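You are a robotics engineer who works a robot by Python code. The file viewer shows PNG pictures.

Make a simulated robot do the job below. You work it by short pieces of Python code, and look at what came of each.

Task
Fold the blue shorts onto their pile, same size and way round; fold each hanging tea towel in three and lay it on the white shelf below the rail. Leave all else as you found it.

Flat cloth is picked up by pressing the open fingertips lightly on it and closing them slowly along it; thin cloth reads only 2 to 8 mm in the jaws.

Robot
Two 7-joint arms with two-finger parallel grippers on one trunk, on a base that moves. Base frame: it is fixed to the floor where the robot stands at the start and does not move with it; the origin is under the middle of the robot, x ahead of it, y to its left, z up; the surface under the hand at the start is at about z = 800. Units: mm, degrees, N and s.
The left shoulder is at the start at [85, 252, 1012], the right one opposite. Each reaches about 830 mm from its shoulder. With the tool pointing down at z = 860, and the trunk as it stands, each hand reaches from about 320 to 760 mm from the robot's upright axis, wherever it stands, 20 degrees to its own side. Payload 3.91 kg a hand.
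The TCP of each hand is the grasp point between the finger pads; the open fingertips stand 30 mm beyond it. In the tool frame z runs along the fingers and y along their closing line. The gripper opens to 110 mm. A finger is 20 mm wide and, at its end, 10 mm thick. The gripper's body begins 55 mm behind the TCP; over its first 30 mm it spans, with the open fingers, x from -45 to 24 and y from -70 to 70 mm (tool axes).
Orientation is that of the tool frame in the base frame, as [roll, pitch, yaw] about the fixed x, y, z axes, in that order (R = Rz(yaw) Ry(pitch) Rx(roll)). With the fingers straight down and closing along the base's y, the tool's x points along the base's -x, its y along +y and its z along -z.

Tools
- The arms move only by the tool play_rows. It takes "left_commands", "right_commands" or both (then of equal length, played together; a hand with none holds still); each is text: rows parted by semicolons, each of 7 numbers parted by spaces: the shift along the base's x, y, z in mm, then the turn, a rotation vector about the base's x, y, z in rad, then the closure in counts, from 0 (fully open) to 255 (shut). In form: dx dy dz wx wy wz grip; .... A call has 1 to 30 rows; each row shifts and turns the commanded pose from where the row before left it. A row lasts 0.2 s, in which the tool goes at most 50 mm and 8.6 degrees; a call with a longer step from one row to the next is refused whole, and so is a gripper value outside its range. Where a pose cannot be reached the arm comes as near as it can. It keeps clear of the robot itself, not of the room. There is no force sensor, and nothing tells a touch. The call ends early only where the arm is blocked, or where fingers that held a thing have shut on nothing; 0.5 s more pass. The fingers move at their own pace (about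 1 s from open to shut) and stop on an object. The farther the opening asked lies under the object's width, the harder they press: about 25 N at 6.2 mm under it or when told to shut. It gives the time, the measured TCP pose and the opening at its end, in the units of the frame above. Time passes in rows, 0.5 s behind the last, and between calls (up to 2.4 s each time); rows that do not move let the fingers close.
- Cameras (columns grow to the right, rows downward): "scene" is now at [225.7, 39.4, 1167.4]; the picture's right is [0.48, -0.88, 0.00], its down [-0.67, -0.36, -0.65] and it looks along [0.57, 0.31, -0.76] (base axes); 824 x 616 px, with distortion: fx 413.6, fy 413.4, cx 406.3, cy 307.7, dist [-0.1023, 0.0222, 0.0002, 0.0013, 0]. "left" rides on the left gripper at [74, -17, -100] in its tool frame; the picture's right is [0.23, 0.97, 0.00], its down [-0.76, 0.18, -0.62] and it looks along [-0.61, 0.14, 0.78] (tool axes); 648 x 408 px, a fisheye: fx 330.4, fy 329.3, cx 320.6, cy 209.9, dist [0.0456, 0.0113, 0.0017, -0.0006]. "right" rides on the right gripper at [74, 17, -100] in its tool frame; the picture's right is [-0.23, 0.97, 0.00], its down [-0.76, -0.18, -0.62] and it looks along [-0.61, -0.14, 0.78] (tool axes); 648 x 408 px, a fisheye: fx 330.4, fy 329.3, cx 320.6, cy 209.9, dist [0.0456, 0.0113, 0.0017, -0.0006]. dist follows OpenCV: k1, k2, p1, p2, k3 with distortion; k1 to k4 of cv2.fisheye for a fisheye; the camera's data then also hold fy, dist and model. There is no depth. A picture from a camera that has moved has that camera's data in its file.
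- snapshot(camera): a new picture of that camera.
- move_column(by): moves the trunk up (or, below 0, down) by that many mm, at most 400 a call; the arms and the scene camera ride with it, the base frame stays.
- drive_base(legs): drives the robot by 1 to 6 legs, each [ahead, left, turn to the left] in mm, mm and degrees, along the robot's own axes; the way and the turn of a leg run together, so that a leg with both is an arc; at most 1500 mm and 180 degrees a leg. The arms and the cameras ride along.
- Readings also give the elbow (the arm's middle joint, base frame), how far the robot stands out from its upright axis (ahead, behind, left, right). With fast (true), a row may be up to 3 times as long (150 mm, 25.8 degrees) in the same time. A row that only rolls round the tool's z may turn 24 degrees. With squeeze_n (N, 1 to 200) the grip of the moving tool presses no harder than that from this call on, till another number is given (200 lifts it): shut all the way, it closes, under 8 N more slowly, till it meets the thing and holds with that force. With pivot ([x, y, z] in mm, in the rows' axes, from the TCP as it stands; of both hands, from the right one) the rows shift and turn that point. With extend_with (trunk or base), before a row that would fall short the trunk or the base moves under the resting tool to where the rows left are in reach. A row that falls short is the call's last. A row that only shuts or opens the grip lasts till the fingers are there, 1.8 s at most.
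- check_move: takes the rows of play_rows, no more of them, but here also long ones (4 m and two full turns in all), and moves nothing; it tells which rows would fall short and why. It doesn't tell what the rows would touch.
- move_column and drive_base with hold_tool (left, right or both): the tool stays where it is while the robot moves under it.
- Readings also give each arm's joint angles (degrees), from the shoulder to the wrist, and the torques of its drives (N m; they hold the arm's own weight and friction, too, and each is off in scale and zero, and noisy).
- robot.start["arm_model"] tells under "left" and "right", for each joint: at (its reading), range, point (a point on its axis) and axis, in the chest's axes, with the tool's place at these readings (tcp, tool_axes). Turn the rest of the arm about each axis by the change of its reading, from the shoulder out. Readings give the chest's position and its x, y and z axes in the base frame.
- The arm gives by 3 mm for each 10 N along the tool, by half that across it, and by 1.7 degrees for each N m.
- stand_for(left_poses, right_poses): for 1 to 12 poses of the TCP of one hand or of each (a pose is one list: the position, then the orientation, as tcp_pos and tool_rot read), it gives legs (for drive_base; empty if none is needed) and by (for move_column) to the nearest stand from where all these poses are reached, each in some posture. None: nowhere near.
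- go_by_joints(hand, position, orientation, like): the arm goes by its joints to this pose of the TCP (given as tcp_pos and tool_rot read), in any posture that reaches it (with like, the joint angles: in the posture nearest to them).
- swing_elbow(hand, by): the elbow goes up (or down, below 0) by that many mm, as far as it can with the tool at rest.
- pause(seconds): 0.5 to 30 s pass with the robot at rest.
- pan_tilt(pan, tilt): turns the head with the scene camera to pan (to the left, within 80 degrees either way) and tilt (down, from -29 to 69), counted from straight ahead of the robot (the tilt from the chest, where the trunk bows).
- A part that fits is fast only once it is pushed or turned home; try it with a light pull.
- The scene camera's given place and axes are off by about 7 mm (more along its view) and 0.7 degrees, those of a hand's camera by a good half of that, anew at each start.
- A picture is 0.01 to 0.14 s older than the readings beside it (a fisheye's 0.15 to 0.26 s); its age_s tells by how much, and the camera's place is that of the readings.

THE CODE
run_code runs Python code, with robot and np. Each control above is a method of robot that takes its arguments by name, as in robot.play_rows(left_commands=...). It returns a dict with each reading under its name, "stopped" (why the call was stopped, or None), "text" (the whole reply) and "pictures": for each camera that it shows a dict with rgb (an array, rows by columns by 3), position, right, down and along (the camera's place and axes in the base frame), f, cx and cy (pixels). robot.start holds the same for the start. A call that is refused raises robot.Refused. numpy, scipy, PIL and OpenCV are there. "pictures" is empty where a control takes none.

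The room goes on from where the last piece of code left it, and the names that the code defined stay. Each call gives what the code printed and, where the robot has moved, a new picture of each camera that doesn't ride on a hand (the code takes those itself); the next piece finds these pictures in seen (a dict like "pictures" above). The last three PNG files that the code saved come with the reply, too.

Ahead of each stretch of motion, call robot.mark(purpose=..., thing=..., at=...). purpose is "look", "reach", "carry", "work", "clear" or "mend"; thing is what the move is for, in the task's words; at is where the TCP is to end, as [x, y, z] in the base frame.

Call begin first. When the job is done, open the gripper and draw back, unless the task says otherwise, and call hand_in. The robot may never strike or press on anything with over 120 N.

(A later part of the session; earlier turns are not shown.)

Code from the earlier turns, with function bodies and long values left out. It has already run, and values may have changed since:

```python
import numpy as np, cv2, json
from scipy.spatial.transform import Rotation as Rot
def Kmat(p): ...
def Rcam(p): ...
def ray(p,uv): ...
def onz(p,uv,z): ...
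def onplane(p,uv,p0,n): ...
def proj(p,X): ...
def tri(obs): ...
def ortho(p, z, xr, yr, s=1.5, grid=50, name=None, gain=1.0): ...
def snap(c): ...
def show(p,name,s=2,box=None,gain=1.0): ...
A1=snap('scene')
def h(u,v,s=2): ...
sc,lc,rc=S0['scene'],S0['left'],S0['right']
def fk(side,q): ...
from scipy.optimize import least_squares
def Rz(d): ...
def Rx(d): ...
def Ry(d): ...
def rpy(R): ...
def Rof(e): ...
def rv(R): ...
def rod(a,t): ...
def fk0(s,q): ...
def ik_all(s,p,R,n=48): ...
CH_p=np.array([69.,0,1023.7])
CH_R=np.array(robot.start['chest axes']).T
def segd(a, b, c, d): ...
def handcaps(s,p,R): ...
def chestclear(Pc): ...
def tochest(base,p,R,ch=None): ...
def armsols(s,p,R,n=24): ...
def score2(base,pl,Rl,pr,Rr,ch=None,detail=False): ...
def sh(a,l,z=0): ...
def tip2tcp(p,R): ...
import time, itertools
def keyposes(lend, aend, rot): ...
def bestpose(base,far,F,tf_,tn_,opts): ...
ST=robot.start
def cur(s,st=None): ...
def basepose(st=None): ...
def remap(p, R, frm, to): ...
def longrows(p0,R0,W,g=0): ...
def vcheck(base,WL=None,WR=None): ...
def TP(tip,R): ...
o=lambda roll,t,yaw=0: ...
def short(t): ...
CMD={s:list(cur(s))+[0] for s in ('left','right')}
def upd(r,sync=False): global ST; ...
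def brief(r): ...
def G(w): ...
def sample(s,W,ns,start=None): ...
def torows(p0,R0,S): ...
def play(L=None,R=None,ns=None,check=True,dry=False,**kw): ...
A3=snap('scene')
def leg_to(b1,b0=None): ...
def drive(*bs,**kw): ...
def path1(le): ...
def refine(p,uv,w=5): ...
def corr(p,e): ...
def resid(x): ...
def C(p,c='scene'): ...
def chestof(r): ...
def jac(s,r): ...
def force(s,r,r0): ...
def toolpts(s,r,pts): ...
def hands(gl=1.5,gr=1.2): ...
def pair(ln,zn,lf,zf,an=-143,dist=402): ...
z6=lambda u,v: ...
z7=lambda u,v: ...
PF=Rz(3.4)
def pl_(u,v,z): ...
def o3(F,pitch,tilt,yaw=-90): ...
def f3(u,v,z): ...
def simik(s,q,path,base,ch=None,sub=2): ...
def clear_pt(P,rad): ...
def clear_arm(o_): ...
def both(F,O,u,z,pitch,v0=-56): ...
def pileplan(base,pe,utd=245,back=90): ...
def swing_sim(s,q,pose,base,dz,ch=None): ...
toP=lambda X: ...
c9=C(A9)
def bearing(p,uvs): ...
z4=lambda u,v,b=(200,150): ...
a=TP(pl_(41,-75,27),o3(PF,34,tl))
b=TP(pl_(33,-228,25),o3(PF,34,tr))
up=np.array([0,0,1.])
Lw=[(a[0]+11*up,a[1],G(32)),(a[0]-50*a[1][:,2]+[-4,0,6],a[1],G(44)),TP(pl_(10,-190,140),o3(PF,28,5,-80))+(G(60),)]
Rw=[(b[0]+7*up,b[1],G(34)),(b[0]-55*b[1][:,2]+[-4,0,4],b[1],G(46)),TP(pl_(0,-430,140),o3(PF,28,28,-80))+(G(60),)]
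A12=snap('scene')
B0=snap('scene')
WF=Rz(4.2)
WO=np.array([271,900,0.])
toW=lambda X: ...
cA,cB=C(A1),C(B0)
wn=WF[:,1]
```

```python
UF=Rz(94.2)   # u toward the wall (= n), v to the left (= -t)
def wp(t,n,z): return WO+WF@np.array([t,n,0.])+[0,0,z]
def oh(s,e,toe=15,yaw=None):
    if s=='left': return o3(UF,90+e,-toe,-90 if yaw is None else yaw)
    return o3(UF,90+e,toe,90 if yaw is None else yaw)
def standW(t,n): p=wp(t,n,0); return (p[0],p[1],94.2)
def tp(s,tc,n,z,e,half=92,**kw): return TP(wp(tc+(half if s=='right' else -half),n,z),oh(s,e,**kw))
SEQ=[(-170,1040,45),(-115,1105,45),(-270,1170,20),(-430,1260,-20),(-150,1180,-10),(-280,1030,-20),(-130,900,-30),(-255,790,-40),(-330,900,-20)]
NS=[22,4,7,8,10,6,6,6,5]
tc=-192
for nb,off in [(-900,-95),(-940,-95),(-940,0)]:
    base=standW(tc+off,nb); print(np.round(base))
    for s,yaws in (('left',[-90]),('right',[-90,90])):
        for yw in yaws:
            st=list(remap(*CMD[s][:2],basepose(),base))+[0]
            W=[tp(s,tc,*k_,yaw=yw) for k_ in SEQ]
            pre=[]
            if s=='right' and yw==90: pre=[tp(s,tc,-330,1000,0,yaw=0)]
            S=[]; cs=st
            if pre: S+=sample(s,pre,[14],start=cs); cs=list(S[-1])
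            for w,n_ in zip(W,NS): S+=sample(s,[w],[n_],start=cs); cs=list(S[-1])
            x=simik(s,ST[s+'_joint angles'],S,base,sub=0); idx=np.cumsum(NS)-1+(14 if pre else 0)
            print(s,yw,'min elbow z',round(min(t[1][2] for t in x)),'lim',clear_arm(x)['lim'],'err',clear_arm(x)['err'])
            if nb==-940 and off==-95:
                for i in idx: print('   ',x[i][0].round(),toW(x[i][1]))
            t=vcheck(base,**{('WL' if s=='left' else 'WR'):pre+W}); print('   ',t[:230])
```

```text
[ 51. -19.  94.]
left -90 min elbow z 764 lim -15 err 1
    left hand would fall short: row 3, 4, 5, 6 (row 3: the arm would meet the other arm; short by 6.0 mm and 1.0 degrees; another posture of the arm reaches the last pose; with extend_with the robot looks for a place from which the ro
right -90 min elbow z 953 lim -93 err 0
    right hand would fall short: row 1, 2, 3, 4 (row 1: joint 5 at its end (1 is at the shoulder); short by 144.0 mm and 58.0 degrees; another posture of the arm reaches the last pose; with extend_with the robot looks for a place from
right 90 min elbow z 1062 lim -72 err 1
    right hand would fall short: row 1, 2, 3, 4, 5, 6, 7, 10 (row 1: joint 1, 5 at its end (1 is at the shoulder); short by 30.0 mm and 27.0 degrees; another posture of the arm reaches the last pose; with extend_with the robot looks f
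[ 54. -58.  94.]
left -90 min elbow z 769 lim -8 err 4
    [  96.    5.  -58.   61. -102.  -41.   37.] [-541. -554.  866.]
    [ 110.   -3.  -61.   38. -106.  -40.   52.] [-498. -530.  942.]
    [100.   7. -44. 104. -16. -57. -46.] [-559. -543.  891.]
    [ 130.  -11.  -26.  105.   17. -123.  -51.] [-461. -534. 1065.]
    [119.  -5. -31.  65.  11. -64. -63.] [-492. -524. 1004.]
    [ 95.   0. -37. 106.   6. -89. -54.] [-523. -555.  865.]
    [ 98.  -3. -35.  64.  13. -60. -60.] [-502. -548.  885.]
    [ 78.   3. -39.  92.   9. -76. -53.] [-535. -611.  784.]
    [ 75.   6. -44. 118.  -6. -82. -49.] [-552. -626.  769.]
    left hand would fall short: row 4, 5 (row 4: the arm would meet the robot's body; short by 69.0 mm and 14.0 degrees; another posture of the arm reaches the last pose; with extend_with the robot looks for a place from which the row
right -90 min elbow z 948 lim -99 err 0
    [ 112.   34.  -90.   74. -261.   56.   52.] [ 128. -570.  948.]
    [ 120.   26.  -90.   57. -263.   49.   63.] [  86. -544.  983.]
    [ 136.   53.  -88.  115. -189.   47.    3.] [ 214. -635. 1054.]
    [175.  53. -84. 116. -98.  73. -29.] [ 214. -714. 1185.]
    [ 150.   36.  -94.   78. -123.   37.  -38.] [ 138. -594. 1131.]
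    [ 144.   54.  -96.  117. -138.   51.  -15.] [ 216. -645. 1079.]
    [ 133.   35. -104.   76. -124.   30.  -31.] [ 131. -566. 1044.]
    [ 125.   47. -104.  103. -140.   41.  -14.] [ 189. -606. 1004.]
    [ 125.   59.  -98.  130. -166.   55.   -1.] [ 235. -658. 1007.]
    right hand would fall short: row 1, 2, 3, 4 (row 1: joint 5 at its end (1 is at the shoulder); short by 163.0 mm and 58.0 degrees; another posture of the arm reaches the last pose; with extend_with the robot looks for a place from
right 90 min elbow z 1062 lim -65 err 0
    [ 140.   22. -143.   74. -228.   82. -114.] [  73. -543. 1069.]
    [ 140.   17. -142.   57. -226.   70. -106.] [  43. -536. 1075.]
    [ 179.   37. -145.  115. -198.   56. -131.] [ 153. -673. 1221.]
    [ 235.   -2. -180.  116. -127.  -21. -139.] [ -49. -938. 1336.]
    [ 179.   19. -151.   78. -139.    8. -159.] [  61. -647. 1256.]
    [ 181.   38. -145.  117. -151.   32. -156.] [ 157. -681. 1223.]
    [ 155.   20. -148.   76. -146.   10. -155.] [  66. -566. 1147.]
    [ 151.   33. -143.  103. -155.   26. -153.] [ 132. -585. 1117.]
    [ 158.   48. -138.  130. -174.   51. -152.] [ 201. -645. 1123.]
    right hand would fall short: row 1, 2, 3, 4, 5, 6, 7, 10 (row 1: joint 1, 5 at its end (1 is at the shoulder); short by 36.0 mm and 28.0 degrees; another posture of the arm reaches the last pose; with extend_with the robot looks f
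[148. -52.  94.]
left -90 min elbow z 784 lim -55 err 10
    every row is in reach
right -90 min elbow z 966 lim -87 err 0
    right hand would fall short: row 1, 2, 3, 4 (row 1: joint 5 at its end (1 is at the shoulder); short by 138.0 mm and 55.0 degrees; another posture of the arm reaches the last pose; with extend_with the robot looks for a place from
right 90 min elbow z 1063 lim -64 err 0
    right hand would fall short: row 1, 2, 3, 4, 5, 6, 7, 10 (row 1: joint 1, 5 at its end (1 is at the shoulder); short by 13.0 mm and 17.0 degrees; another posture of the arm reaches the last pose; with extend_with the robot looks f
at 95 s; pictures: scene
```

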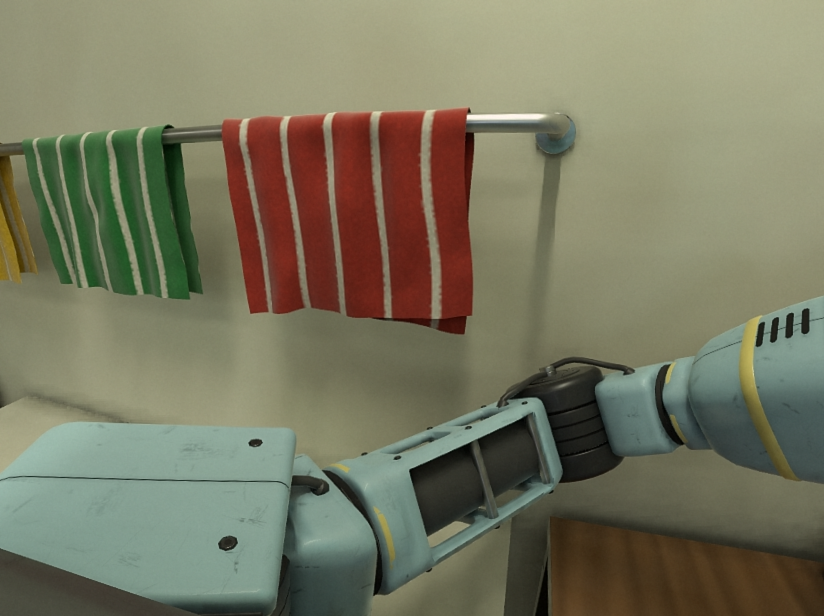

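```python
def arc(b0,b1,n=12):
    l=leg_to(b1,np.array(b0,float)); out=[]; p=np.array([b0[0],b0[1],0.]); m=120
    for i in range(m):
        th=b0[2]+l[2]*(i+.5)/m; p=p+Rz(th)@np.array([l[0],l[1],0])/m
        if (i+1)%(m//n)==0: out.append((p[0],p[1],b0[2]+l[2]*(i+1)/m))
    return out
B3=(58,-58,88)
b0=basepose()
pts={s+nm:toolpts(s,ST,[v])[0] for s in('left','right') for nm,v in(('tip',(0,0,30)),('cam',(74,0,-100)),('wrist',(0,0,-190)))}
pts['Lelbow']=np.array(ST['left_elbow'])
for b in arc(b0,B3,8):
    P={k_:toW(remap(v,np.eye(3),b0,b)[0])[:2].tolist() for k_,v in pts.items() if k_ in('lefttip','leftcam','Lelbow')}
    print(np.round(b),P,'leg',(Rz(-b[2])@(np.array([419,-140,0])-[b[0],b[1],0]))[:2].round(),'table edge',round(395-0.073*b[1]-b[0]))
```

```text
[163. 212.  38.] {'lefttip': [284.0, -191.0], 'leftcam': [202.0, -139.0], 'Lelbow': [-68.0, -131.0]} leg [ -15. -435.] table edge 216
[134. 181.  45.] {'lefttip': [188.0, -169.0], 'leftcam': [101.0, -127.0], 'Lelbow': [-168.0, -153.0]} leg [ -26. -428.] table edge 247
[110. 146.  52.] {'lefttip': [91.0, -159.0], 'leftcam': [-1.0, -129.0], 'Lelbow': [-265.0, -187.0]} leg [ -37. -420.] table edge 275
[ 89. 108.  59.] {'lefttip': [-7.0, -161.0], 'leftcam': [-102.0, -142.0], 'Lelbow': [-356.0, -234.0]} leg [ -46. -410.] table edge 298
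[74. 69. 67.] {'lefttip': [-104.0, -175.0], 'leftcam': [-200.0, -169.0], 'Lelbow': [-441.0, -291.0]} leg [ -54. -400.] table edge 316
[63. 27. 74.] {'lefttip': [-198.0, -202.0], 'leftcam': [-294.0, -207.0], 'Lelbow': [-519.0, -358.0]} leg [ -61. -388.] table edge 330
[ 58. -15.  81.] {'lefttip': [-288.0, -240.0], 'leftcam': [-383.0, -257.0], 'Lelbow': [-587.0, -435.0]} leg [ -66. -376.] table edge 338
[ 58. -58.  88.] {'lefttip': [-373.0, -288.0], 'leftcam': [-465.0, -317.0], 'Lelbow': [-645.0, -519.0]} leg [ -69. -364.] table edge 341
at 95 s; pictures: none, as the robot has not moved
```

```python
robot.mark(purpose='reach',thing='red tea towel',at=[float(v) for v in wp(-192,-175,1020)])
r=drive((62,60,40),B3)
r=upd(robot.pan_tilt(pan=32,tilt=20))
B1p=snap('scene'); show(B1p,'s.png',gain=1.2)
```

```text
[[-213.5, -68.6, 9.2], [-111.0, -49.6, 48.0]] took 4.1000000000000085
t 98.7 stopped None base [51.3, -61.2, 87.8] chest [55.2, 10.0, 1024.0]
left [-89.2, 574.7, 987.1] [151.6, 0.1, 161.9] w 59.6 tip [-84.7 588.2 960.7] err [0. 0. 0.] q [119.5, 32.1, -57.0, 94.2, 67.5, -98.5, -52.5] elbow [-339.2, 338.0, 1001.0]
right [125.5, 443.5, 983.8] [145.5, -19.3, 173.8] w 60.3 tip [119.2 461.3 960.5] err [0. 0. 0.] q [132.7, 30.7, -75.5, 121.6, -111.2, 88.1, 10.0] elbow [464.8, 306.8, 1059.9]
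[680.0, 320.0, 490.0, 460.0]
at 100 s; pictures: scene, s.png
```

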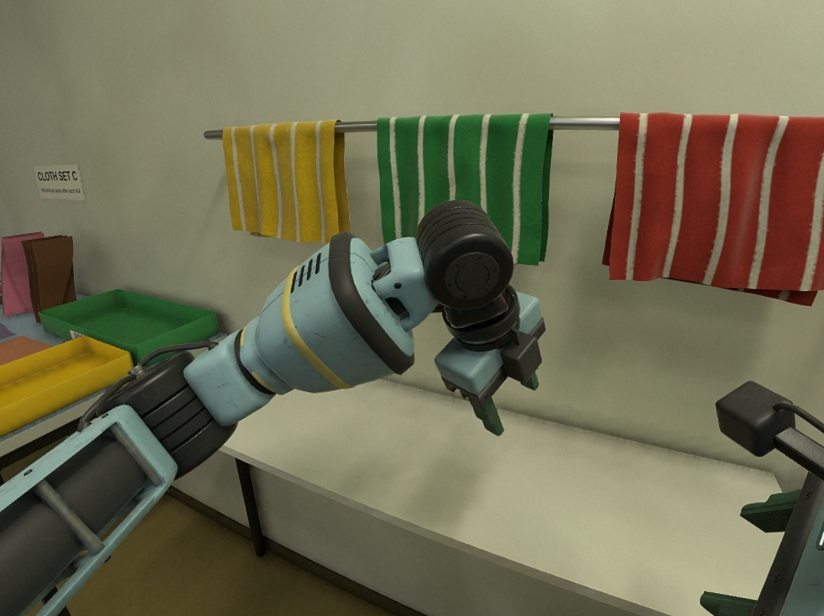

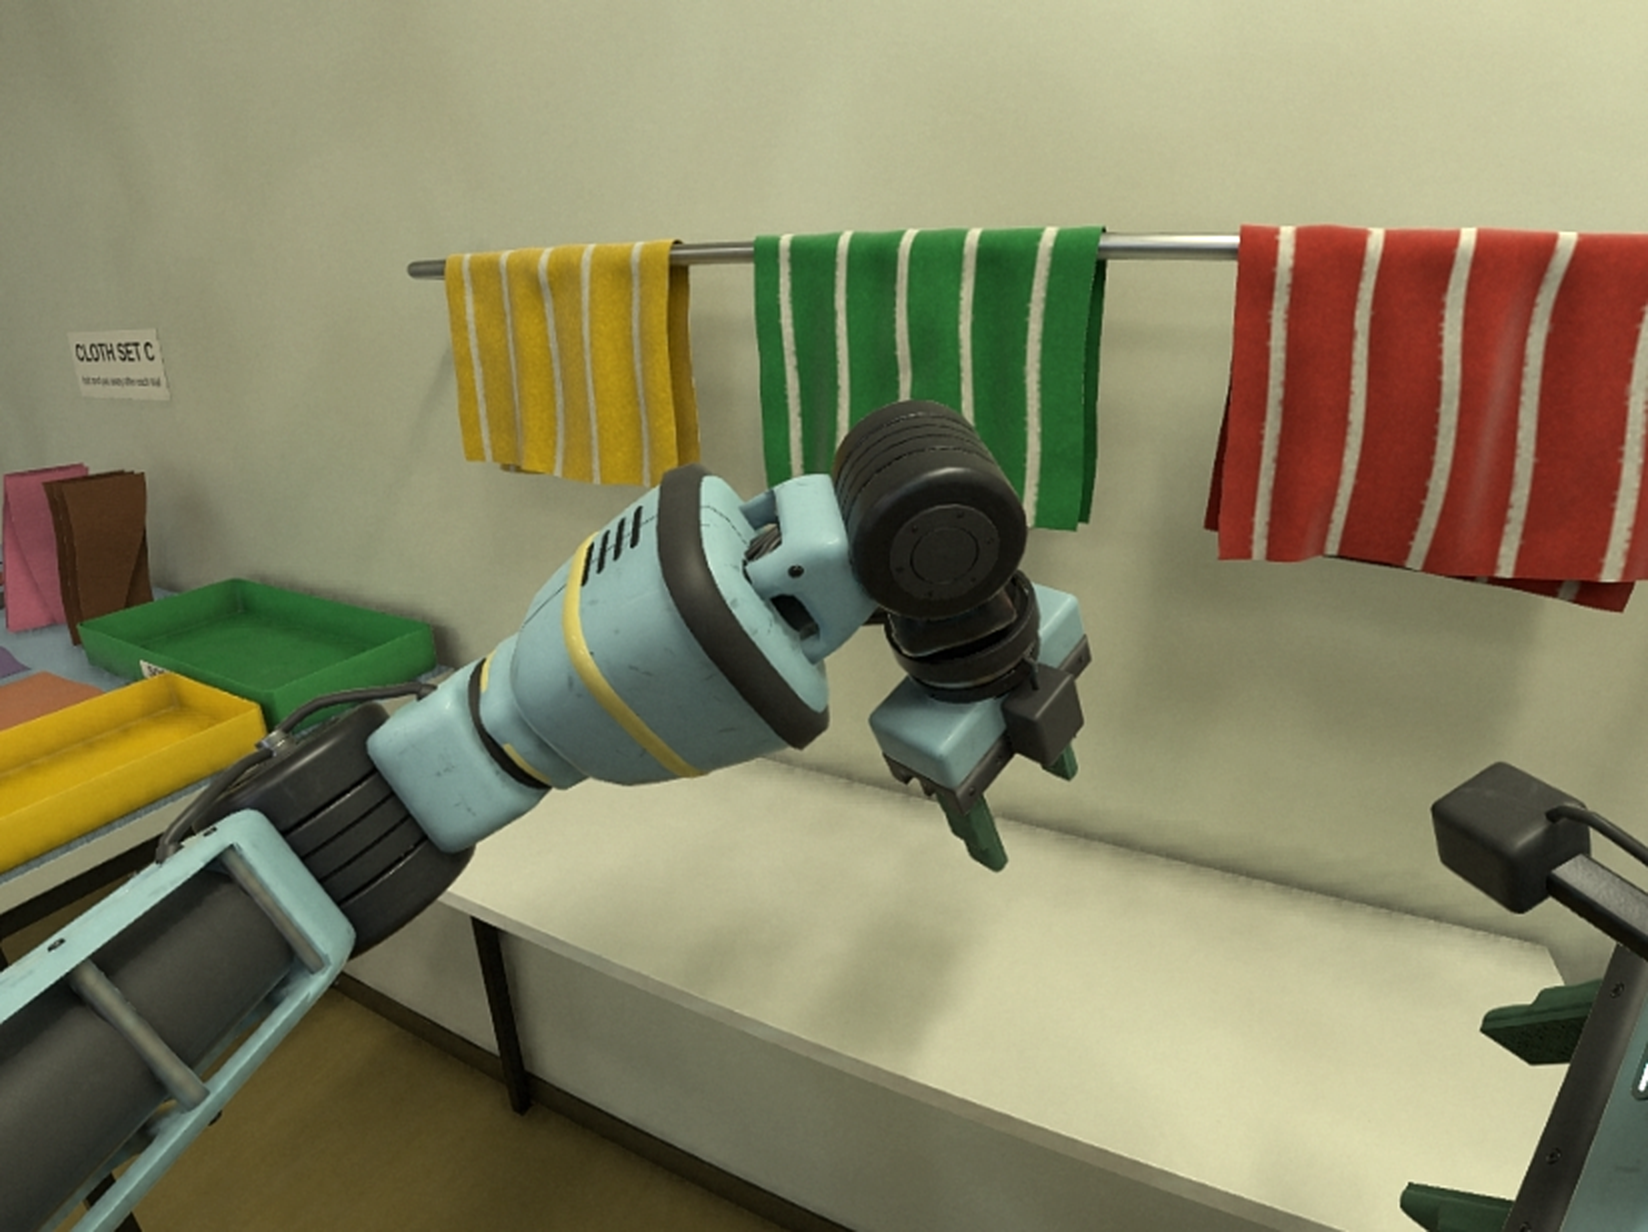

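```python
cC=C(B1p)
for nm,obs in [('red top L',[(cA,h(392,328)),(cB,h(446,240)),(cC,h(1241,226))]),
 ('red bot L',[(cA,h(437,595)),(cB,h(500,627)),(cC,h(1219,559))]),
 ('red back bot L',[(cA,h(424,570)),(cC,h(1204,528))]),
 ('red back bot R',[(cB,h(929,667)),(cC,h(1622,611)),(C(A3),[65,210])]),
 ('red stripe5 bot',[(cB,h(873,637)),(cC,h(1611,580))]),
 ('red stripe1 bot',[(cB,h(540,625)),(cC,h(1260,560)),(cA,h(468,590))]),
 ('green top R',[(cA,h(282,331)),(cB,h(338,250)),(cC,h(1102,227))]),
 ('green bot R',[(cA,h(313,593)),(cB,h(379,599)),(cC,h(1077,530))]),
 ('green back bot R',[(cA,h(327,584)),(cB,h(405,588)),(cC,h(1090,521))]),
 ('green top L',[(cB,h(47,281)),(cC,h(754,238))]),
 ('shelf BR',[(cA,h(785,830)),(cC,h(1548,948)),(c9,h(103,957))]),
 ]:
    X,e=tri(obs); print(nm,X.round(),toW(X),e)
print(toW(onplane(cC,[h(447,257),h(677,241),h(465,459),h(410,270)],WO-135*wn,wn)))
print('shelf',toW(onz(cC,[h(470,903),h(1000,1115),h(1270,1218),h(770,760),h(1548,948)],775)))
print('left table leg',toW(onz(cC,[h(520,1110),h(110,1232)],0)),'edge',toW(onz(cC,[h(0,895),h(200,795),h(455,672)],775)))
```

```text
red top L [ -31.  740. 1277.] [-313. -137. 1277.] [0.6, 0.4, 0.6]
red bot L [ -15.  733. 1080.] [-298. -146. 1080.] [0.2, 0.0, 0.2]
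red back bot L [ -28.  749. 1096.] [-310. -128. 1096.] [1.1, 1.1]
red back bot R [ 210.  781. 1073.] [ -70. -114. 1073.] [0.3, 0.2, 0.4]
red stripe5 bot [ 190.  749. 1098.] [ -92. -145. 1098.] [0.1, 0.1]
red stripe1 bot [   8.  738. 1082.] [-274. -143. 1082.] [0.5, 0.7, 0.7]
green top R [-111.  742. 1278.] [-393. -129. 1278.] [1.5, 0.9, 1.1]
green bot R [-107.  733. 1085.] [-390. -139. 1085.] [0.9, 0.4, 0.7]
green back bot R [-103.  749. 1089.] [-384. -124. 1089.] [0.9, 0.6, 0.8]
green top L [-353.  713. 1275.] [-636. -140. 1275.] [0.2, 0.2]
shelf BR [272. 872. 776.] [ -1. -28. 776.] [2.0, 1.2, 0.9]
[[ -967.  -135.  1276.]
 [ -708.  -135.  1276.]
 [ -975.  -135.  1088.]
 [-1021.  -135.  1267.]]
shelf [[-794. -350.  775.]
 [-359. -343.  775.]
 [-208. -345.  775.]
 [-688.  -37.  775.]
 [   0.  -28.  775.]]
left table leg [[-1154.   -81.     0.]
 [-1533.  -538.     0.]] edge [[-1158.  -551.   775.]
 [-1165.  -374.   775.]
 [-1170.   -34.   775.]]
at 100 s; pictures: none, as the robot has not moved
```

```python
b0=basepose(); TOE=15
def ohh(s,e,dt=0): return o3(UF,90+e,(-TOE if s=='left' else TOE)+dt,-90 if s=='left' else 90)
preR=TP(wp(-88,-215,1015),ohh('right',42,5)); preL=TP(wp(-272,-178,1030),ohh('left',45,5))
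sol=armsols('right',*tochest(b0,*preR),n=24)
for q,E in zip(sol['q'],sol['E']):
    if q[5]<0: print(q.round(),toW(Rz(b0[2])@(CH_R@E+CH_p)+[b0[0],b0[1],0]))
def Wd(v,b=None):
    b=b0 if b is None else b
    return Rz(b[2])@(CH_R@v+CH_p)+[b[0],b[1],0]
qs=[q for q in sol['q'] if q[5]<0]; qg=min(qs,key=lambda q:abs(q[2]+80)+abs(q[1]-30)); q0=np.array(ST['right_joint angles'])
for a in np.linspace(0,1,7):
    p,R,pts,ax=fk0('right',q0+(qg-q0)*a); print(round(a,2),'tip',toW(Wd(p+30*R[:,2])),'cam',toW(Wd(p+R@[74,17,-100])),'wrist',toW(Wd(pts[5])),'elbow',toW(Wd(pts[3])))
x=simik('left',ST['left_joint angles'],sample('left',[preL],[20]),b0,sub=0)
for t in x[::4]+[x[-1]]: print(t[0].round(),toW(t[1]),toW(t[2]))
```

```text
[ 73.  -5.  -0.  78. 119. -29. 146.] [ -36. -657.  768.]
[ 74. -14.  12.  78. 103. -38. 152.] [ -81. -653.  778.]
[ 77. -23.  25.  78.  90. -48. 154.] [-122. -646.  798.]
[ 136.   23. -136.   78.  -59.  -77.   64.] [ 115. -587. 1053.]
[ 129.   29. -121.   78.  -69.  -68.   60.] [ 141. -598. 1015.]
[ 119.   32. -104.   78.  -79.  -59.   57.] [ 155. -609.  973.]
[108.  33. -86.  78. -89. -49.  55.] [ 157. -621.  928.]
[  98.   31.  -69.   78. -101.  -39.   57.] [ 147. -632.  883.]
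[  89.   27.  -52.   78. -118.  -30.   62.] [ 126. -642.  843.]
[  82.   20.  -38.   78. -142.  -22.   77.] [  94. -650.  810.]
[ 74.   4. -12.  78. 145. -22. 131.] [  11. -657.  771.]
0.0 tip [-186. -428.  960.] cam [-228. -481. 1095.] wrist [-150. -562. 1131.] elbow [ 147. -606. 1060.]
0.17 tip [-244. -401.  949.] cam [-225. -436. 1094.] wrist [-138. -514. 1105.] elbow [ 149. -604. 1037.]
0.33 tip [-280. -367.  960.] cam [-203. -387. 1088.] wrist [-121. -471. 1071.] elbow [ 151. -604. 1015.]
0.5 tip [-284. -322.  983.] cam [-162. -341. 1069.] wrist [-100. -433. 1030.] elbow [ 153. -606.  992.]
0.67 tip [-250. -273. 1006.] cam [-106. -303. 1036.] wrist [ -75. -403.  982.] elbow [ 154. -609.  970.]
0.83 tip [-182. -232. 1018.] cam [ -41. -280.  991.] wrist [ -45. -381.  931.] elbow [ 156. -614.  949.]
1.0 tip [ -88. -215. 1015.] cam [  26. -276.  938.] wrist [ -13. -369.  877.] elbow [ 157. -621.  928.]
[120.  31. -57.  94.  67. -98. -53.] [-649. -518. 1001.] [-417. -383. 1153.]
[117.  33. -59. 101.  53. -87. -48.] [-659. -523.  985.] [-409. -410. 1125.]
[109.  34. -63. 108.  20. -70. -37.] [-660. -529.  945.] [-388. -431. 1051.]
[ 98.  26. -63.  98. -29. -53. -18.] [-623. -536.  883.] [-353. -405.  956.]
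[ 95.  16. -62.  77. -76. -48.  15.] [-565. -536.  858.] [-320. -351.  892.]
[ 96.  13. -65.  69. -87. -53.  26.] [-546. -530.  865.] [-310. -331.  877.]
at 100 s; pictures: none, as the robot has not moved
```

```python
robot.mark(purpose='reach',thing='front hem of the red tea towel',at=[float(v) for v in preR[0]])
r=upd(robot.go_by_joints(hand='right',position=[float(v) for v in preR[0]],orientation=[float(v) for v in rpy(preR[1])],like=[125,31,-113,78,-74,-63,58]))
CMD['right'][0],CMD['right'][1]=preR; brief(r)
sol=armsols('left',*tochest(b0,*preL),n=48)
qs=[q for q in sol['q'] if q[5]<0]; qg=min(qs,key=lambda q:abs(q[2]+105)+abs(q[1]-25)); q0=np.array(ST['left_joint angles']); print(qg.round())
for a in np.linspace(0,1,7):
    p,R,pts,ax=fk0('left',q0+(qg-q0)*a); print(round(a,2),'tip',toW(Wd(p+30*R[:,2])),'cam',toW(Wd(p+R@[74,-17,-100])),'wrist',toW(Wd(pts[5])),'elbow',toW(Wd(pts[3])))
R23=snap('right'); show(R23,'r.png',gain=1.3)
```

```text
Traceback (most recent call last):
  File "code51", line 3, in <module>
    r=upd(robot.go_by_joints(hand='right',position=[float(v) for v in preR[0]],orientation=[float(v) for v in rpy(preR[1])],like=[125,31,-113,78,-74,-63,58]))
          ~~~~~~~~~~~~~~~~~~^^^^^^^^^^^^^^^^^^^^^^^^^^^^^^^^^^^^^^^^^^^^^^^^^^^^^^^^^^^^^^^^^^^^^^^^^^^^^^^^^^^^^^^^^^^^^^^^^^^^^^^^^^^^^^^^^^^^^^^^^^^^^^^^^
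Refused: it found no way there; nothing moved
at 100 s; pictures: scene
```

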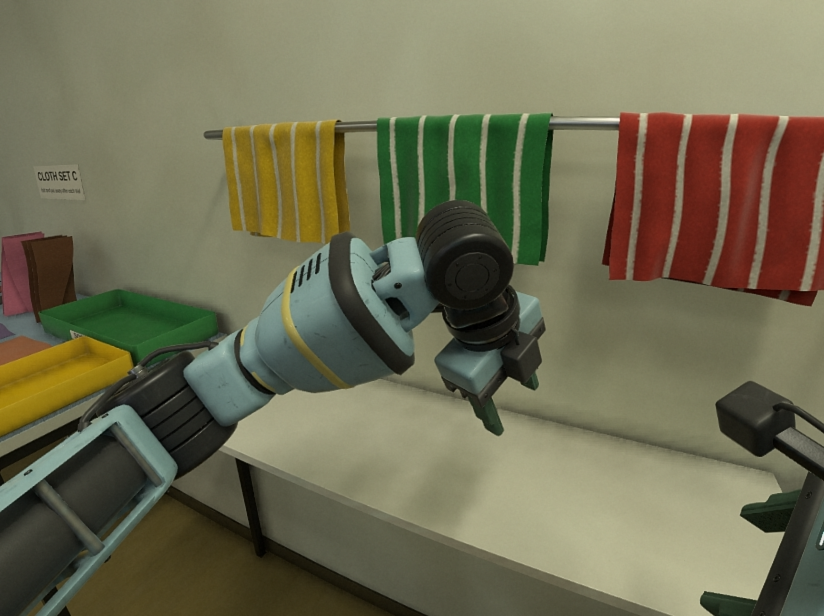

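```python
def jointpath(s,q0,q1,tipfun,n,base,g0,g1):
    q0=np.array(q0,float); q1=np.array(q1,float); out=[]; q=q0.copy()
    ez=lambda q:Wd(fk0(s,q)[2][3],base)[2]; e0,e1=ez(q0),ez(q1); Qs=[]
    for i in range(1,n+1):
        x=i/n; a=0.55*x+0.45*(3*x*x-2*x**3); qq=q0+(q1-q0)*a
        def f(v):
            p,R,pts,ax=fk0(s,np.r_[v,qq[4:]]); return np.r_[Wd(p+30*R[:,2],base)-tipfun(a),0.3*(Wd(pts[3],base)[2]-(e0+(e1-e0)*a))]
        v=least_squares(f,q[:4]).x; q=np.r_[v,qq[4:]]; p,R,pts,ax=fk0(s,q)
        out.append((Wd(p,base),Rz(base[2])@CH_R@R,int(g0+(g1-g0)*a))); Qs.append(q)
    return out,Qs
def pickq(s,pose,ez,base):
    sol=armsols(s,*tochest(base,*pose),n=180)
    c=[(abs(Wd(E,base)[2]-ez),q) for q,E in zip(sol['q'],sol['E']) if q[5]<0 and q[1]>5]
    return min(c,key=lambda t:t[0])[1]
def tipof(P): return P[0]+30*P[1][:,2]
preR=TP(wp(-88,-176,1045),ohh('right',45,5)); preL=TP(wp(-272,-176,1030),ohh('left',45,5))
PATH={}
for s,pre,ez in (('left',preL,1000),('right',preR,1010)):
    q1=pickq(s,pre,ez,b0); t0=tipof(CMD[s]); t1=tipof(pre)
    S,Qs=jointpath(s,ST[s+'_joint angles'],q1,lambda a:t0+(t1-t0)*a,26,b0,CMD[s][2],G(44))
    S[-1]=(pre[0],pre[1],G(44)); PATH[s]=S
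    print(s,q1.round(),torows(*CMD[s][:2],S)[1])
    for q in Qs[::5]:
        p,R,pts,ax=fk0(s,q); print('  ',q.round(),'cam',toW(Wd(p+R@[74,0,-100])),'wrist',toW(Wd(pts[5])),'elbow',toW(Wd(pts[3])))
    x=simik(s,ST[s+'_joint angles'],S,b0); print('  min-norm end',x[-1][0].round(),toW(x[-1][1]))
print(robot.check_move(**{s+'_commands':torows(*CMD[s][:2],PATH[s])[0] for s in PATH})['text'])
```

```text
left [ 126.   12. -118.   68.  -47.  -81.   39.] [np.float64(7.057071667462509), np.float64(5.134148880056822)]
   [120.  31. -57.  94.  65. -98. -50.] cam [-466. -319. 1075.] wrist [-412. -387. 1152.] elbow [-647. -517. 1000.]
   [120.  29. -64. 102.  46. -95. -35.] cam [-437. -348. 1070.] wrist [-368. -424. 1124.] elbow [-637. -513. 1001.]
   [122.  27. -77. 105.  21. -91. -15.] cam [-402. -365. 1038.] wrist [-324. -446. 1066.] elbow [-619. -508. 1001.]
   [123.  22. -91.  99.  -6. -87.   6.] cam [-374. -350.  991.] wrist [-294. -434.  991.] elbow [-594. -502. 1001.]
   [ 125.   17. -106.   85.  -30.  -84.   25.] cam [-362. -305.  955.] wrist [-289. -387.  918.] elbow [-564. -498. 1002.]
   [ 126.   12. -118.   68.  -47.  -81.   39.] cam [-367. -257.  949.] wrist [-310. -329.  877.] elbow [-538. -496. 1002.]
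  min-norm end [114.  16. -96.  68. -63. -71.  32.] [-555. -503.  947.]
right [ 127.   23. -116.   64.  -73.  -64.   67.] [np.float64(12.44635230743523), np.float64(7.561593358810993)]
   [ 133.   33.  -76.  121. -110.   85.   11.] cam [-221. -484. 1092.] wrist [-136. -553. 1132.] elbow [ 158. -612. 1058.]
   [ 132.   43.  -79.  116. -104.   60.   21.] cam [-147. -431. 1116.] wrist [ -62. -510. 1120.] elbow [ 204. -649. 1050.]
   [131.  50. -88. 108. -96.  26.  33.] cam [ -55. -373. 1105.] wrist [   6. -466. 1071.] elbow [ 229. -676. 1039.]
   [129.  47. -98.  98. -87.  -9.  46.] cam [   9. -324. 1056.] wrist [  30. -424. 1000.] elbow [ 221. -665. 1027.]
   [ 128.   37. -107.   84.  -79.  -41.   58.] cam [  27. -282. 1003.] wrist [  10. -377.  937.] elbow [ 178. -623. 1016.]
   [ 127.   23. -116.   64.  -73.  -64.   67.] cam [  26. -244.  977.] wrist [ -13. -322.  899.] elbow [ 112. -582. 1008.]
  min-norm end [ 83.  -8.   5.  64. -57.  35. -43.] [ -45. -617.  814.]
every row is in reach
at 100 s; pictures: scene
```

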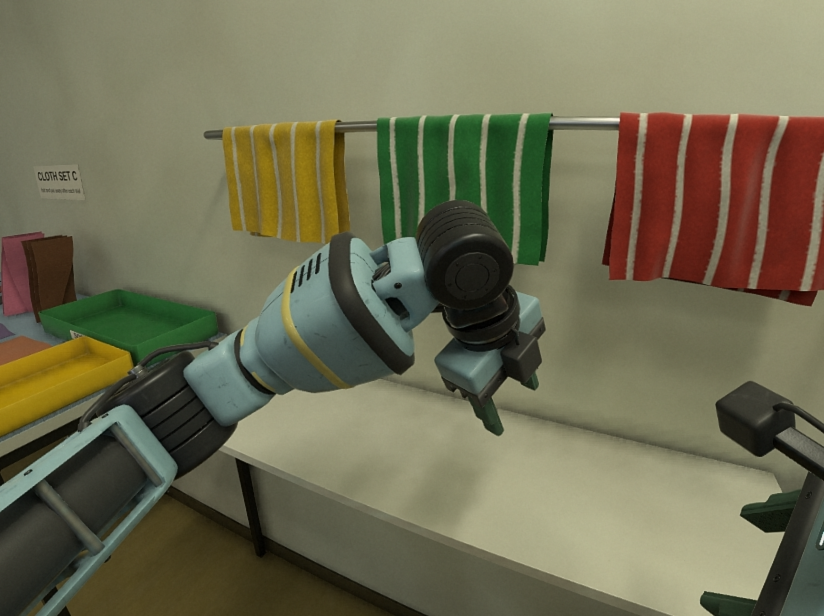

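```python
def flippath(s,q0,pre,n1,n2,base,g0,g1,q6end=-30,d5=15,d7=35,frac=0.62):
    q=np.array(q0,float); t0=Wd(fk0(s,q)[0]+30*fk0(s,q)[1][:,2],base); t1=tipof(pre); out=[]; Qs=[]; sub=5
    dw=np.array([d5,q6end-q[5],d7],float)
    w=np.minimum(1,(np.arange(n1)+.7)/3.); w=w/w.sum(); a=0
    for i in range(n1):
        for j in range(sub):
            a+=w[i]/sub
            p,R,pts,ax=fk0(s,q); tip=p+30*R[:,2]
            tgt=tochest(base,t0+(t1-t0)*a*frac,np.eye(3))[0]
            J=np.vstack([np.cross(ax,p-pts).T/1000,0.25*ax.T]); nv=np.linalg.svd(J)[2][-1]
            Jt=np.cross(ax,tip-pts).T*np.pi/180
            A=np.vstack([Jt,nv*100,np.eye(7)[4]*.5,np.eye(7)[5]*5,np.eye(7)[6]*.5,np.eye(7)*.1]); bb=np.r_[tgt-tip,0,dw*w[i]/sub*[.5,5,.5],np.zeros(7)]
            q=q+np.linalg.lstsq(A,bb,rcond=None)[0]
        p,R,pts,ax=fk0(s,q); out.append((Wd(p,base),Rz(base[2])@CH_R@R,g0)); Qs.append(q.copy())
    pa,Ra,_=out[-1]; dv=rv(pre[1]@Ra.T); w=np.minimum(1,(np.arange(n2)[::-1]+.7)/3.); cw=np.cumsum(w/w.sum())
    for c in cw: out.append((pa+(pre[0]-pa)*c,Rot.from_rotvec(dv*c).as_matrix()@Ra,g0))
    out=[(p,R,int(g0+(g1-g0)*(i+1)/len(out))) for i,(p,R,g) in enumerate(out)]
    return out,Qs
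for d5,d7 in [(15,35),(30,25),(0,50)]:
    S,Qs=flippath('right',ST['right_joint angles'],preR,19,9,b0,CMD['right'][2],G(44),d5=d5,d7=d7)
    x=simik('right',ST['right_joint angles'],S,b0); print(d5,d7,np.round(torows(*CMD['right'][:2],S)[1],1),Qs[-1].round())
    for t in x[::4]+[x[-1]]: print('  ',t[0].round(),'elbow',toW(t[1]),'wrist',toW(t[2]))
```

```text
15 35 [14.5 11.3] [ 74.  17. -41.  95. -97. -30.  43.]
   [ 132.   32.  -75.  122. -111.   87.   10.] elbow [ 152. -608. 1055.] wrist [-142. -559. 1131.]
   [ 118.   43.  -64.  120. -108.   63.   17.] elbow [ 205. -648.  992.] wrist [ -54. -524. 1104.]
   [ 102.   48.  -55.  115. -105.   37.   24.] elbow [ 224. -683.  931.] wrist [   4. -495. 1040.]
   [  86.   43.  -48.  109. -102.   10.   32.] elbow [ 203. -696.  864.] wrist [  14. -471.  957.]
   [ 76.  29. -44. 100. -99. -17.  39.] elbow [ 135. -687.  799.] wrist [ -40. -448.  885.]
   [  80.   19.  -44.   88. -103.  -30.   50.] elbow [  88. -657.  798.] wrist [ -73. -405.  874.]
   [  93.   22.  -54.   72. -116.  -33.   65.] elbow [ 105. -622.  857.] wrist [ -31. -347.  890.]
   [  99.   22.  -59.   64. -121.  -36.   71.] elbow [ 104. -607.  884.] wrist [ -13. -322.  899.]
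30 25 [14.8 12.8] [ 70.  11. -37.  98. -83. -30.  33.]
   [ 132.   32.  -75.  121. -111.   87.   10.] elbow [ 152. -608. 1055.] wrist [-142. -558. 1131.]
   [ 118.   43.  -64.  118. -105.   63.   15.] elbow [ 205. -648.  992.] wrist [ -51. -518. 1107.]
   [101.  47. -55. 114. -99.  37.  20.] elbow [ 223. -682.  930.] wrist [  10. -488. 1040.]
   [ 85.  43. -48. 109. -93.  10.  26.] elbow [ 202. -696.  862.] wrist [  16. -469.  955.]
   [ 73.  25. -40. 102. -87. -16.  31.] elbow [ 115. -691.  781.] wrist [ -55. -455.  885.]
   [ 76.  15. -39.  91. -94. -28.  43.] elbow [  63. -663.  781.] wrist [ -91. -415.  881.]
   [  91.   22.  -52.   73. -114.  -32.   64.] elbow [ 100. -623.  851.] wrist [ -36. -350.  891.]
   [  98.   22.  -59.   64. -121.  -36.   72.] elbow [ 104. -607.  883.] wrist [ -13. -322.  899.]
0 50 [14.2 11.6] [  77.   22.  -45.   92. -110.  -30.   56.]
   [ 132.   32.  -75.  122. -111.   87.   11.] elbow [ 153. -608. 1055.] wrist [-142. -559. 1131.]
   [ 118.   43.  -64.  121. -111.   63.   20.] elbow [ 205. -649.  991.] wrist [ -57. -530. 1101.]
   [ 101.   48.  -56.  117. -111.   37.   31.] elbow [ 224. -684.  930.] wrist [-1.000e+00 -5.020e+02  1.038e+03]
   [  84.   42.  -47.  110. -112.   10.   41.] elbow [ 199. -698.  856.] wrist [  10. -475.  953.]
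   [  78.   30.  -46.   99. -109.  -17.   50.] elbow [ 143. -685.  808.] wrist [ -31. -442.  885.]
   [  82.   23.  -47.   86. -113.  -31.   59.] elbow [ 104. -653.  812.] wrist [ -55. -396.  871.]
   [  93.   23.  -54.   71. -120.  -33.   68.] elbow [ 106. -621.  859.] wrist [ -25. -344.  890.]
   [  98.   22.  -57.   64. -123.  -35.   72.] elbow [ 102. -608.  880.] wrist [ -13. -322.  899.]
at 100 s; pictures: none, as the robot has not moved
```

```python
q0=np.array(ST['right_joint angles']); best=[]
for t_,n_,z_,e_ in [(-40,-215,1015,42),(0,-215,1020,35),(-20,-230,1030,25),(20,-230,1030,25)]:
    P_=TP(wp(t_,n_,z_),ohh('right',e_,5)); qg=pickq('right',P_,1040,b0); m=999
    tr_=[]
    for a in np.linspace(0,1,9):
        p,R,pts,ax=fk0('right',q0+(qg-q0)*a); tr_.append(toW(Wd(p+30*R[:,2])))
    tr_=np.array(tr_); print((t_,n_,z_,e_),qg.round(),'min t',tr_[:,0].min(),'min z',tr_[:,2].min(),'max n',tr_[:,1].max())
P_=TP(wp(-10,-220,1022),ohh('right',32,5)); qg=pickq('right',P_,1045,b0)
x=simik('right',qg,sample('right',[preR],[7],start=[*P_,0]),b0); print(x[-1][0].round(),toW(x[-1][1]))
try:
    r=upd(robot.go_by_joints(hand='right',position=[float(v) for v in P_[0]],orientation=[float(v) for v in rpy(P_[1])],like=[float(v) for v in qg]))
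    CMD['right'][0],CMD['right'][1]=P_; brief(r)
except robot.Refused as e: print(e)
```

```text
(-40, -215, 1015, 42) [ 135.   30. -133.   77.  -66.  -74.   68.] min t -293.0 min z 916.0 max n -215.0
(0, -215, 1020, 35) [ 135.   39. -127.   82.  -70.  -62.   70.] min t -264.0 min z 924.0 max n -215.0
(-20, -230, 1030, 25) [ 134.   46. -115.   94.  -62.  -45.   57.] min t -257.0 min z 933.0 max n -230.0
(20, -230, 1030, 25) [ 134.   50. -115.   92.  -69.  -43.   65.] min t -238.0 min z 934.0 max n -230.0
[ 128.   23. -120.   64.  -71.  -66.   67.] [ 108. -581. 1016.]
it found no way there; nothing moved
at 100 s; pictures: scene
```

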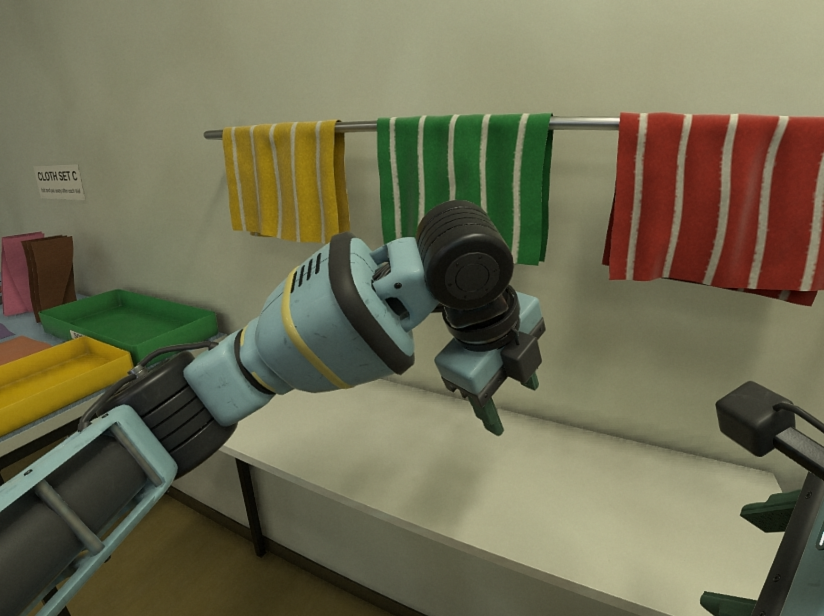

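```python
def flip2(s,q0,tipgoal,n1,base,g0,q6end=-25,d5=25,d7=25):
    q=np.array(q0,float); t0=Wd(fk0(s,q)[0]+30*fk0(s,q)[1][:,2],base); out=[]; sub=5
    dw=np.array([d5,q6end-q[5],d7],float); w=np.minimum(1,(np.arange(n1)+.7)/3.); w=w/w.sum(); a=0
    for i in range(n1):
        for j in range(sub):
            a+=w[i]/sub; p,R,pts,ax=fk0(s,q); tip=p+30*R[:,2]
            tgt=tochest(base,t0+(tipgoal-t0)*a,np.eye(3))[0]
            J=np.vstack([np.cross(ax,p-pts).T/1000,0.25*ax.T]); nv=np.linalg.svd(J)[2][-1]
            A=np.vstack([np.cross(ax,tip-pts).T*np.pi/180,nv*100,np.eye(7)[4]*.5,np.eye(7)[5]*5,np.eye(7)[6]*.5,np.eye(7)*.1]); bb=np.r_[tgt-tip,0,dw*w[i]/sub*[.5,5,.5],np.zeros(7)]
            q=q+np.linalg.lstsq(A,bb,rcond=None)[0]
        p,R,pts,ax=fk0(s,q); out.append((Wd(p,base),Rz(base[2])@CH_R@R,g0))
    return out,q
for goal in [(-150,-290,1180),(-130,-280,1240),(-170,-300,1260)]:
    S,q=flip2('right',q0,wp(*goal),20,b0,CMD['right'][2])
    S2=sample('right',[TP(wp(-105,-235,1090),ohh('right',40,8))+(G(44),),preR+(G(44),)],[7,4],start=list(S[-1]))
    x=simik('right',q0,S+S2,b0); print(goal,np.round(torows(*CMD['right'][:2],S+S2)[1],1))
    for t in x[3::4]+[x[-1]]: print('  ',t[0].round(),'elbow',toW(t[1]),'wrist',toW(t[2]))
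```

```text
(-150, -290, 1180) [25.8 11.6]
   [ 125.   40.  -66.  120. -108.   72.   13.] elbow [ 190. -634. 1022.] wrist [ -81. -540. 1137.]
   [ 112.   45.  -55.  117. -103.   48.   18.] elbow [ 216. -662.  971.] wrist [ -13. -511. 1111.]
   [ 99.  43. -46. 111. -98.  23.  23.] elbow [ 205. -668.  916.] wrist [  10. -480. 1062.]
   [ 88.  29. -39. 105. -93.  -1.  29.] elbow [ 143. -649.  851.] wrist [ -28. -447. 1009.]
   [ 84.   4. -32.  96. -89. -24.  33.] elbow [   9. -619.  814.] wrist [-133. -422. 1005.]
   [ 84.  16. -33.  95. -87. -12.  29.] elbow [  74. -633.  820.] wrist [ -64. -412.  985.]
   [  92.   27.  -49.   84. -108.  -20.   54.] elbow [ 131. -633.  864.] wrist [ -16. -374.  944.]
   [  99.   23.  -61.   64. -119.  -37.   71.] elbow [ 106. -607.  887.] wrist [ -13. -322.  899.]
(-130, -280, 1240) [29.1 11.5]
   [ 125.   40.  -65.  120. -108.   72.   13.] elbow [ 192. -635. 1025.] wrist [ -78. -541. 1143.]
   [ 113.   46.  -54.  116. -103.   48.   18.] elbow [ 217. -663.  977.] wrist [  -7. -513. 1126.]
   [101.  42. -45. 110. -98.  23.  23.] elbow [ 204. -663.  926.] wrist [  17. -477. 1086.]
   [ 92.  27. -37. 102. -93.  -1.  29.] elbow [ 136. -634.  868.] wrist [ -21. -436. 1044.]
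   [ 92.   2. -28.  90. -89. -24.  33.] elbow [  -1. -594.  850.] wrist [-126. -403. 1057.]
   [ 87.  15. -31.  93. -87. -11.  28.] elbow [  68. -622.  831.] wrist [ -60. -403. 1007.]
   [  92.   27.  -49.   84. -108.  -20.   54.] elbow [ 131. -634.  862.] wrist [ -17. -375.  942.]
   [  99.   23.  -61.   64. -119.  -37.   71.] elbow [ 106. -607.  887.] wrist [ -13. -322.  899.]
(-170, -300, 1260) [36.1 11.6]
   [ 125.   39.  -65.  121. -108.   72.   13.] elbow [ 189. -633. 1026.] wrist [ -82. -544. 1145.]
   [ 113.   44.  -53.  116. -103.   48.   18.] elbow [ 211. -656.  978.] wrist [ -17. -515. 1130.]
   [101.  39. -44. 110. -98.  23.  23.] elbow [ 193. -652.  923.] wrist [   0. -479. 1091.]
   [ 93.  23. -37. 102. -93.  -1.  29.] elbow [ 113. -622.  865.] wrist [ -50. -439. 1052.]
   [ 92.  -4. -28.  91. -90. -23.  33.] elbow [ -35. -591.  854.] wrist [-164. -417. 1073.]
   [ 86.  11. -29.  95. -82.  -9.  22.] elbow [  51. -620.  825.] wrist [ -75. -411. 1013.]
   [  91.   26.  -47.   84. -111.  -19.   56.] elbow [ 127. -634.  858.] wrist [ -16. -374.  942.]
   [  98.   22.  -59.   64. -121.  -36.   71.] elbow [ 104. -607.  884.] wrist [ -13. -322.  899.]
at 100 s; pictures: none, as the robot has not moved
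```

```python
def flip3(s,q0,tipgoal,ez1,n1,base,g0,q6end=-25,d7=25):
    q=np.array(q0,float); t0=Wd(fk0(s,q)[0]+30*fk0(s,q)[1][:,2],base); ez0=Wd(fk0(s,q)[2][3],base)[2]; out=[]; sub=5; Qs=[]
    w=np.minimum(1,(np.arange(n1)+.7)/3.); w=w/w.sum(); a=0; d6=q6end-q[5]
    for i in range(n1):
        for j in range(sub):
            a+=w[i]/sub; p,R,pts,ax=fk0(s,q); tip=p+30*R[:,2]
            tgt=tochest(base,t0+(tipgoal-t0)*a,np.eye(3))[0]
            J=np.vstack([np.cross(ax,p-pts).T/1000,0.25*ax.T]); nv=np.linalg.svd(J)[2][-1]
            Je=np.r_[(CH_R@np.cross(ax[:3],pts[3]-pts[:3]).T)[2]*np.pi/180,0,0,0,0]
            A=np.vstack([np.cross(ax,tip-pts).T*np.pi/180,nv*100,0.5*Je,np.eye(7)[5]*5,np.eye(7)[6]*.3,np.eye(7)*.25])
            bb=np.r_[tgt-tip,0,0.5*(ez0+(ez1-ez0)*a-Wd(pts[3],base)[2]),5*d6*w[i]/sub,.3*d7*w[i]/sub,np.zeros(7)]
            q=q+np.linalg.lstsq(A,bb,rcond=None)[0]
        p,R,pts,ax=fk0(s,q); out.append((Wd(p,base),Rz(base[2])@CH_R@R,g0)); Qs.append(q.copy())
    return out,Qs
for goal,ez in [((-120,-270,1020),1030),((-120,-270,1020),1000),((-130,-280,1100),1040)]:
    S,Qs=flip3('right',q0,wp(*goal),ez,20,b0,CMD['right'][2])
    S2=sample('right',[preR+(G(44),)],[10],start=list(S[-1]))
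    x=simik('right',q0,S+S2,b0); print(goal,np.round(torows(*CMD['right'][:2],S+S2)[1],1),Qs[-1].round())
    for t in x[3::4]+[x[-1]]: print('  ',t[0].round(),'elbow',toW(t[1]),'wrist',toW(t[2]))
```

```text
(-120, -270, 1020) [14.3 15.9] [ 131.   47. -103.   95. -106.  -19. -230.]
   [ 132.   39.  -77.  122. -114.   73.  -29.] elbow [ 184. -632. 1053.] wrist [-105. -549. 1120.]
   [ 132.   47.  -81.  118. -109.   50.  -98.] elbow [ 218. -663. 1045.] wrist [ -47. -514. 1103.]
   [ 131.   51.  -87.  112. -105.   28. -167.] elbow [ 233. -680. 1039.] wrist [  -2. -483. 1071.]
   [ 133.   51.  -97.  105.  -94.    4. -221.] elbow [ 233. -681. 1040.] wrist [  26. -452. 1030.]
   [ 126.   47.  -96.   95. -112.  -16. -226.] elbow [ 221. -664. 1013.] wrist [  41. -416.  984.]
   [ 105.   41.  -70.   91.  -98.  -12. -270.] elbow [ 194. -651.  928.] wrist [  20. -398.  956.]
   [ 101.   27.  -66.   70. -110.  -34. -290.] elbow [ 129. -614.  897.] wrist [  -9. -338.  908.]
   [ 102.   24.  -66.   64. -113.  -39. -291.] elbow [ 112. -605.  898.] wrist [ -13. -322.  899.]
(-120, -270, 1020) [14.4 14.5] [ 123.   47.  -94.   96. -104.  -20. -193.]
   [ 131.   39.  -76.  123. -114.   73.  -24.] elbow [ 185. -632. 1049.] wrist [-103. -548. 1119.]
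   [ 129.   47.  -79.  118. -109.   50.  -83.] elbow [ 219. -663. 1035.] wrist [ -42. -513. 1099.]
   [ 127.   51.  -83.  112. -105.   27. -140.] elbow [ 235. -681. 1023.] wrist [   2. -483. 1064.]
   [ 126.   51.  -91.  105.  -94.    3. -182.] elbow [ 235. -681. 1017.] wrist [  28. -452. 1017.]
   [ 116.   47.  -85.   96. -113.  -15. -188.] elbow [ 219. -665.  976.] wrist [  35. -417.  967.]
   [  88.   32.  -45.   92. -107.    1. -248.] elbow [ 157. -657.  855.] wrist [  11. -403.  952.]
   [  90.   20.  -44.   71. -136.  -23. -275.] elbow [  96. -622.  848.] wrist [ -12. -340.  907.]
   [  93.   18.  -45.   64. -140.  -30. -279.] elbow [  83. -612.  856.] wrist [ -13. -322.  899.]
(-130, -280, 1100) [18.6 15.6] [ 132.   46.  -96.   96. -105.  -19. -220.]
   [ 132.   39.  -76.  123. -113.   73.  -26.] elbow [ 185. -633. 1054.] wrist [-103. -552. 1127.]
   [ 132.   47.  -78.  118. -109.   50.  -92.] elbow [ 219. -664. 1049.] wrist [ -45. -522. 1121.]
   [ 132.   51.  -83.  113. -105.   28. -160.] elbow [ 233. -682. 1045.] wrist [  -3. -492. 1100.]
   [ 134.   51.  -92.  106.  -94.    3. -212.] elbow [ 233. -682. 1048.] wrist [  22. -458. 1070.]
   [ 127.   47.  -89.   96. -111.  -16. -216.] elbow [ 218. -661. 1022.] wrist [  30. -417. 1036.]
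   [ 105.   39.  -64.   91. -101.  -11. -262.] elbow [ 187. -644.  931.] wrist [  14. -397.  992.]
   [  99.   26.  -61.   71. -115.  -31. -288.] elbow [ 123. -615.  889.] wrist [ -10. -337.  914.]
   [ 100.   23.  -61.   64. -118.  -37. -290.] elbow [ 107. -606.  888.] wrist [ -13. -322.  899.]
at 100 s; pictures: none, as the robot has not moved
```

```python
cands=[]
p0=cur('right')[0]
for t_,n_,z_,e_,dt in itertools.product([-90,-30],[-240],[1040,1100,1160],[10,25,40],[5,20]):
    P_=TP(wp(t_,n_,z_),ohh('right',e_,dt))
    for ez in (1000,1050,1100):
        try: qg=pickq('right',P_,ez,b0)
        except Exception: continue
        tr_=[];cl=999
        for a in np.linspace(0,1,9):
            p,R,pts,ax=fk0('right',q0+(qg-q0)*a); tr_.append(Wd(p)); cl=min(cl,np.linalg.norm(Wd(p+30*R[:,2])-(cur('left')[0]-60*cur('left')[1][:,2])))
        tr_=np.array(tr_); d=P_[0]-p0; d/=np.linalg.norm(d); dev=np.linalg.norm(np.cross(tr_-p0,d),axis=1).max()
        if qg[5]>-18: continue
        x=simik('right',qg,sample('right',[preR],[5],start=[*P_,0]),b0,sub=1)
        if x[-1][0][5]<0 and x[-1][1][2]>975: cands.append((round(dev),round(cl),round(tr_[:,2].min()),(t_,n_,z_,e_,dt),qg.round(),round(x[-1][1][2]),P_))
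cands.sort(key=lambda c:c[0]-c[1]*0.7)
for c in cands[:8]: print(c[:6])
done=False
for c in cands[:6]:
    P_=c[6]
    try:
        r=upd(robot.go_by_joints(hand='right',position=[float(v) for v in P_[0]],orientation=[float(v) for v in rpy(P_[1])],like=[float(v) for v in c[4]]))
        CMD['right'][0],CMD['right'][1]=P_; print('went',c[3]); brief(r); done=True; break
    except robot.Refused as e: print(c[3],e)
```

```text
(73, 212, 955, (-30, -240, 1040, 10, 20), array([ 151.,   47., -128.,   93.,  -83.,  -28.,   94.]), 1011)
(77, 191, 981, (-30, -240, 1160, 25, 20), array([ 150.,   48., -115.,   88.,  -91.,  -27.,   94.]), 988)
(67, 173, 950, (-30, -240, 1040, 10, 5), array([ 151.,   46., -127.,  102.,  -38.,  -36.,   51.]), 1011)
(85, 196, 962, (-30, -240, 1040, 25, 20), array([ 138.,   47., -118.,   89.,  -90.,  -39.,   85.]), 989)
(74, 180, 953, (-90, -240, 1040, 10, 20), array([ 147.,   43., -123.,   96.,  -65.,  -27.,   74.]), 1009)
(83, 191, 969, (-30, -240, 1100, 25, 20), array([ 149.,   46., -125.,   89.,  -86.,  -37.,   88.]), 1006)
(98, 194, 942, (-30, -240, 1040, 25, 20), array([ 150.,   41., -138.,   89.,  -80.,  -50.,   86.]), 1027)
(76, 159, 979, (-90, -240, 1160, 25, 20), array([ 146.,   43., -109.,   91.,  -73.,  -24.,   73.]), 990)
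went (-30, -240, 1040, 10, 20)
t 103.8 stopped None base [51.4, -61.3, 87.9] chest [55.4, 9.7, 1024.2]
left [-89.2, 574.3, 987.3] [151.6, 0.1, 161.9] w 59.6 tip [-84.7 587.8 960.9] err [ 0.  -0.4  0.2] q [119.5, 32.1, -56.9, 94.2, 67.5, -98.5, -52.5] elbow [-339.2, 338.0, 1001.0]
right [277.7, 634.7, 1035.6] [-81.9, -5.7, 38.8] w 60.3 tip [ 258.8  657.6 1039.8] err [ 0.1 -0.9 -0.1] q [146.7, 48.9, -122.1, 93.6, -84.1, -24.1, 91.6] elbow [550.9, 233.0, 1086.0]
at 104 s; pictures: scene
```

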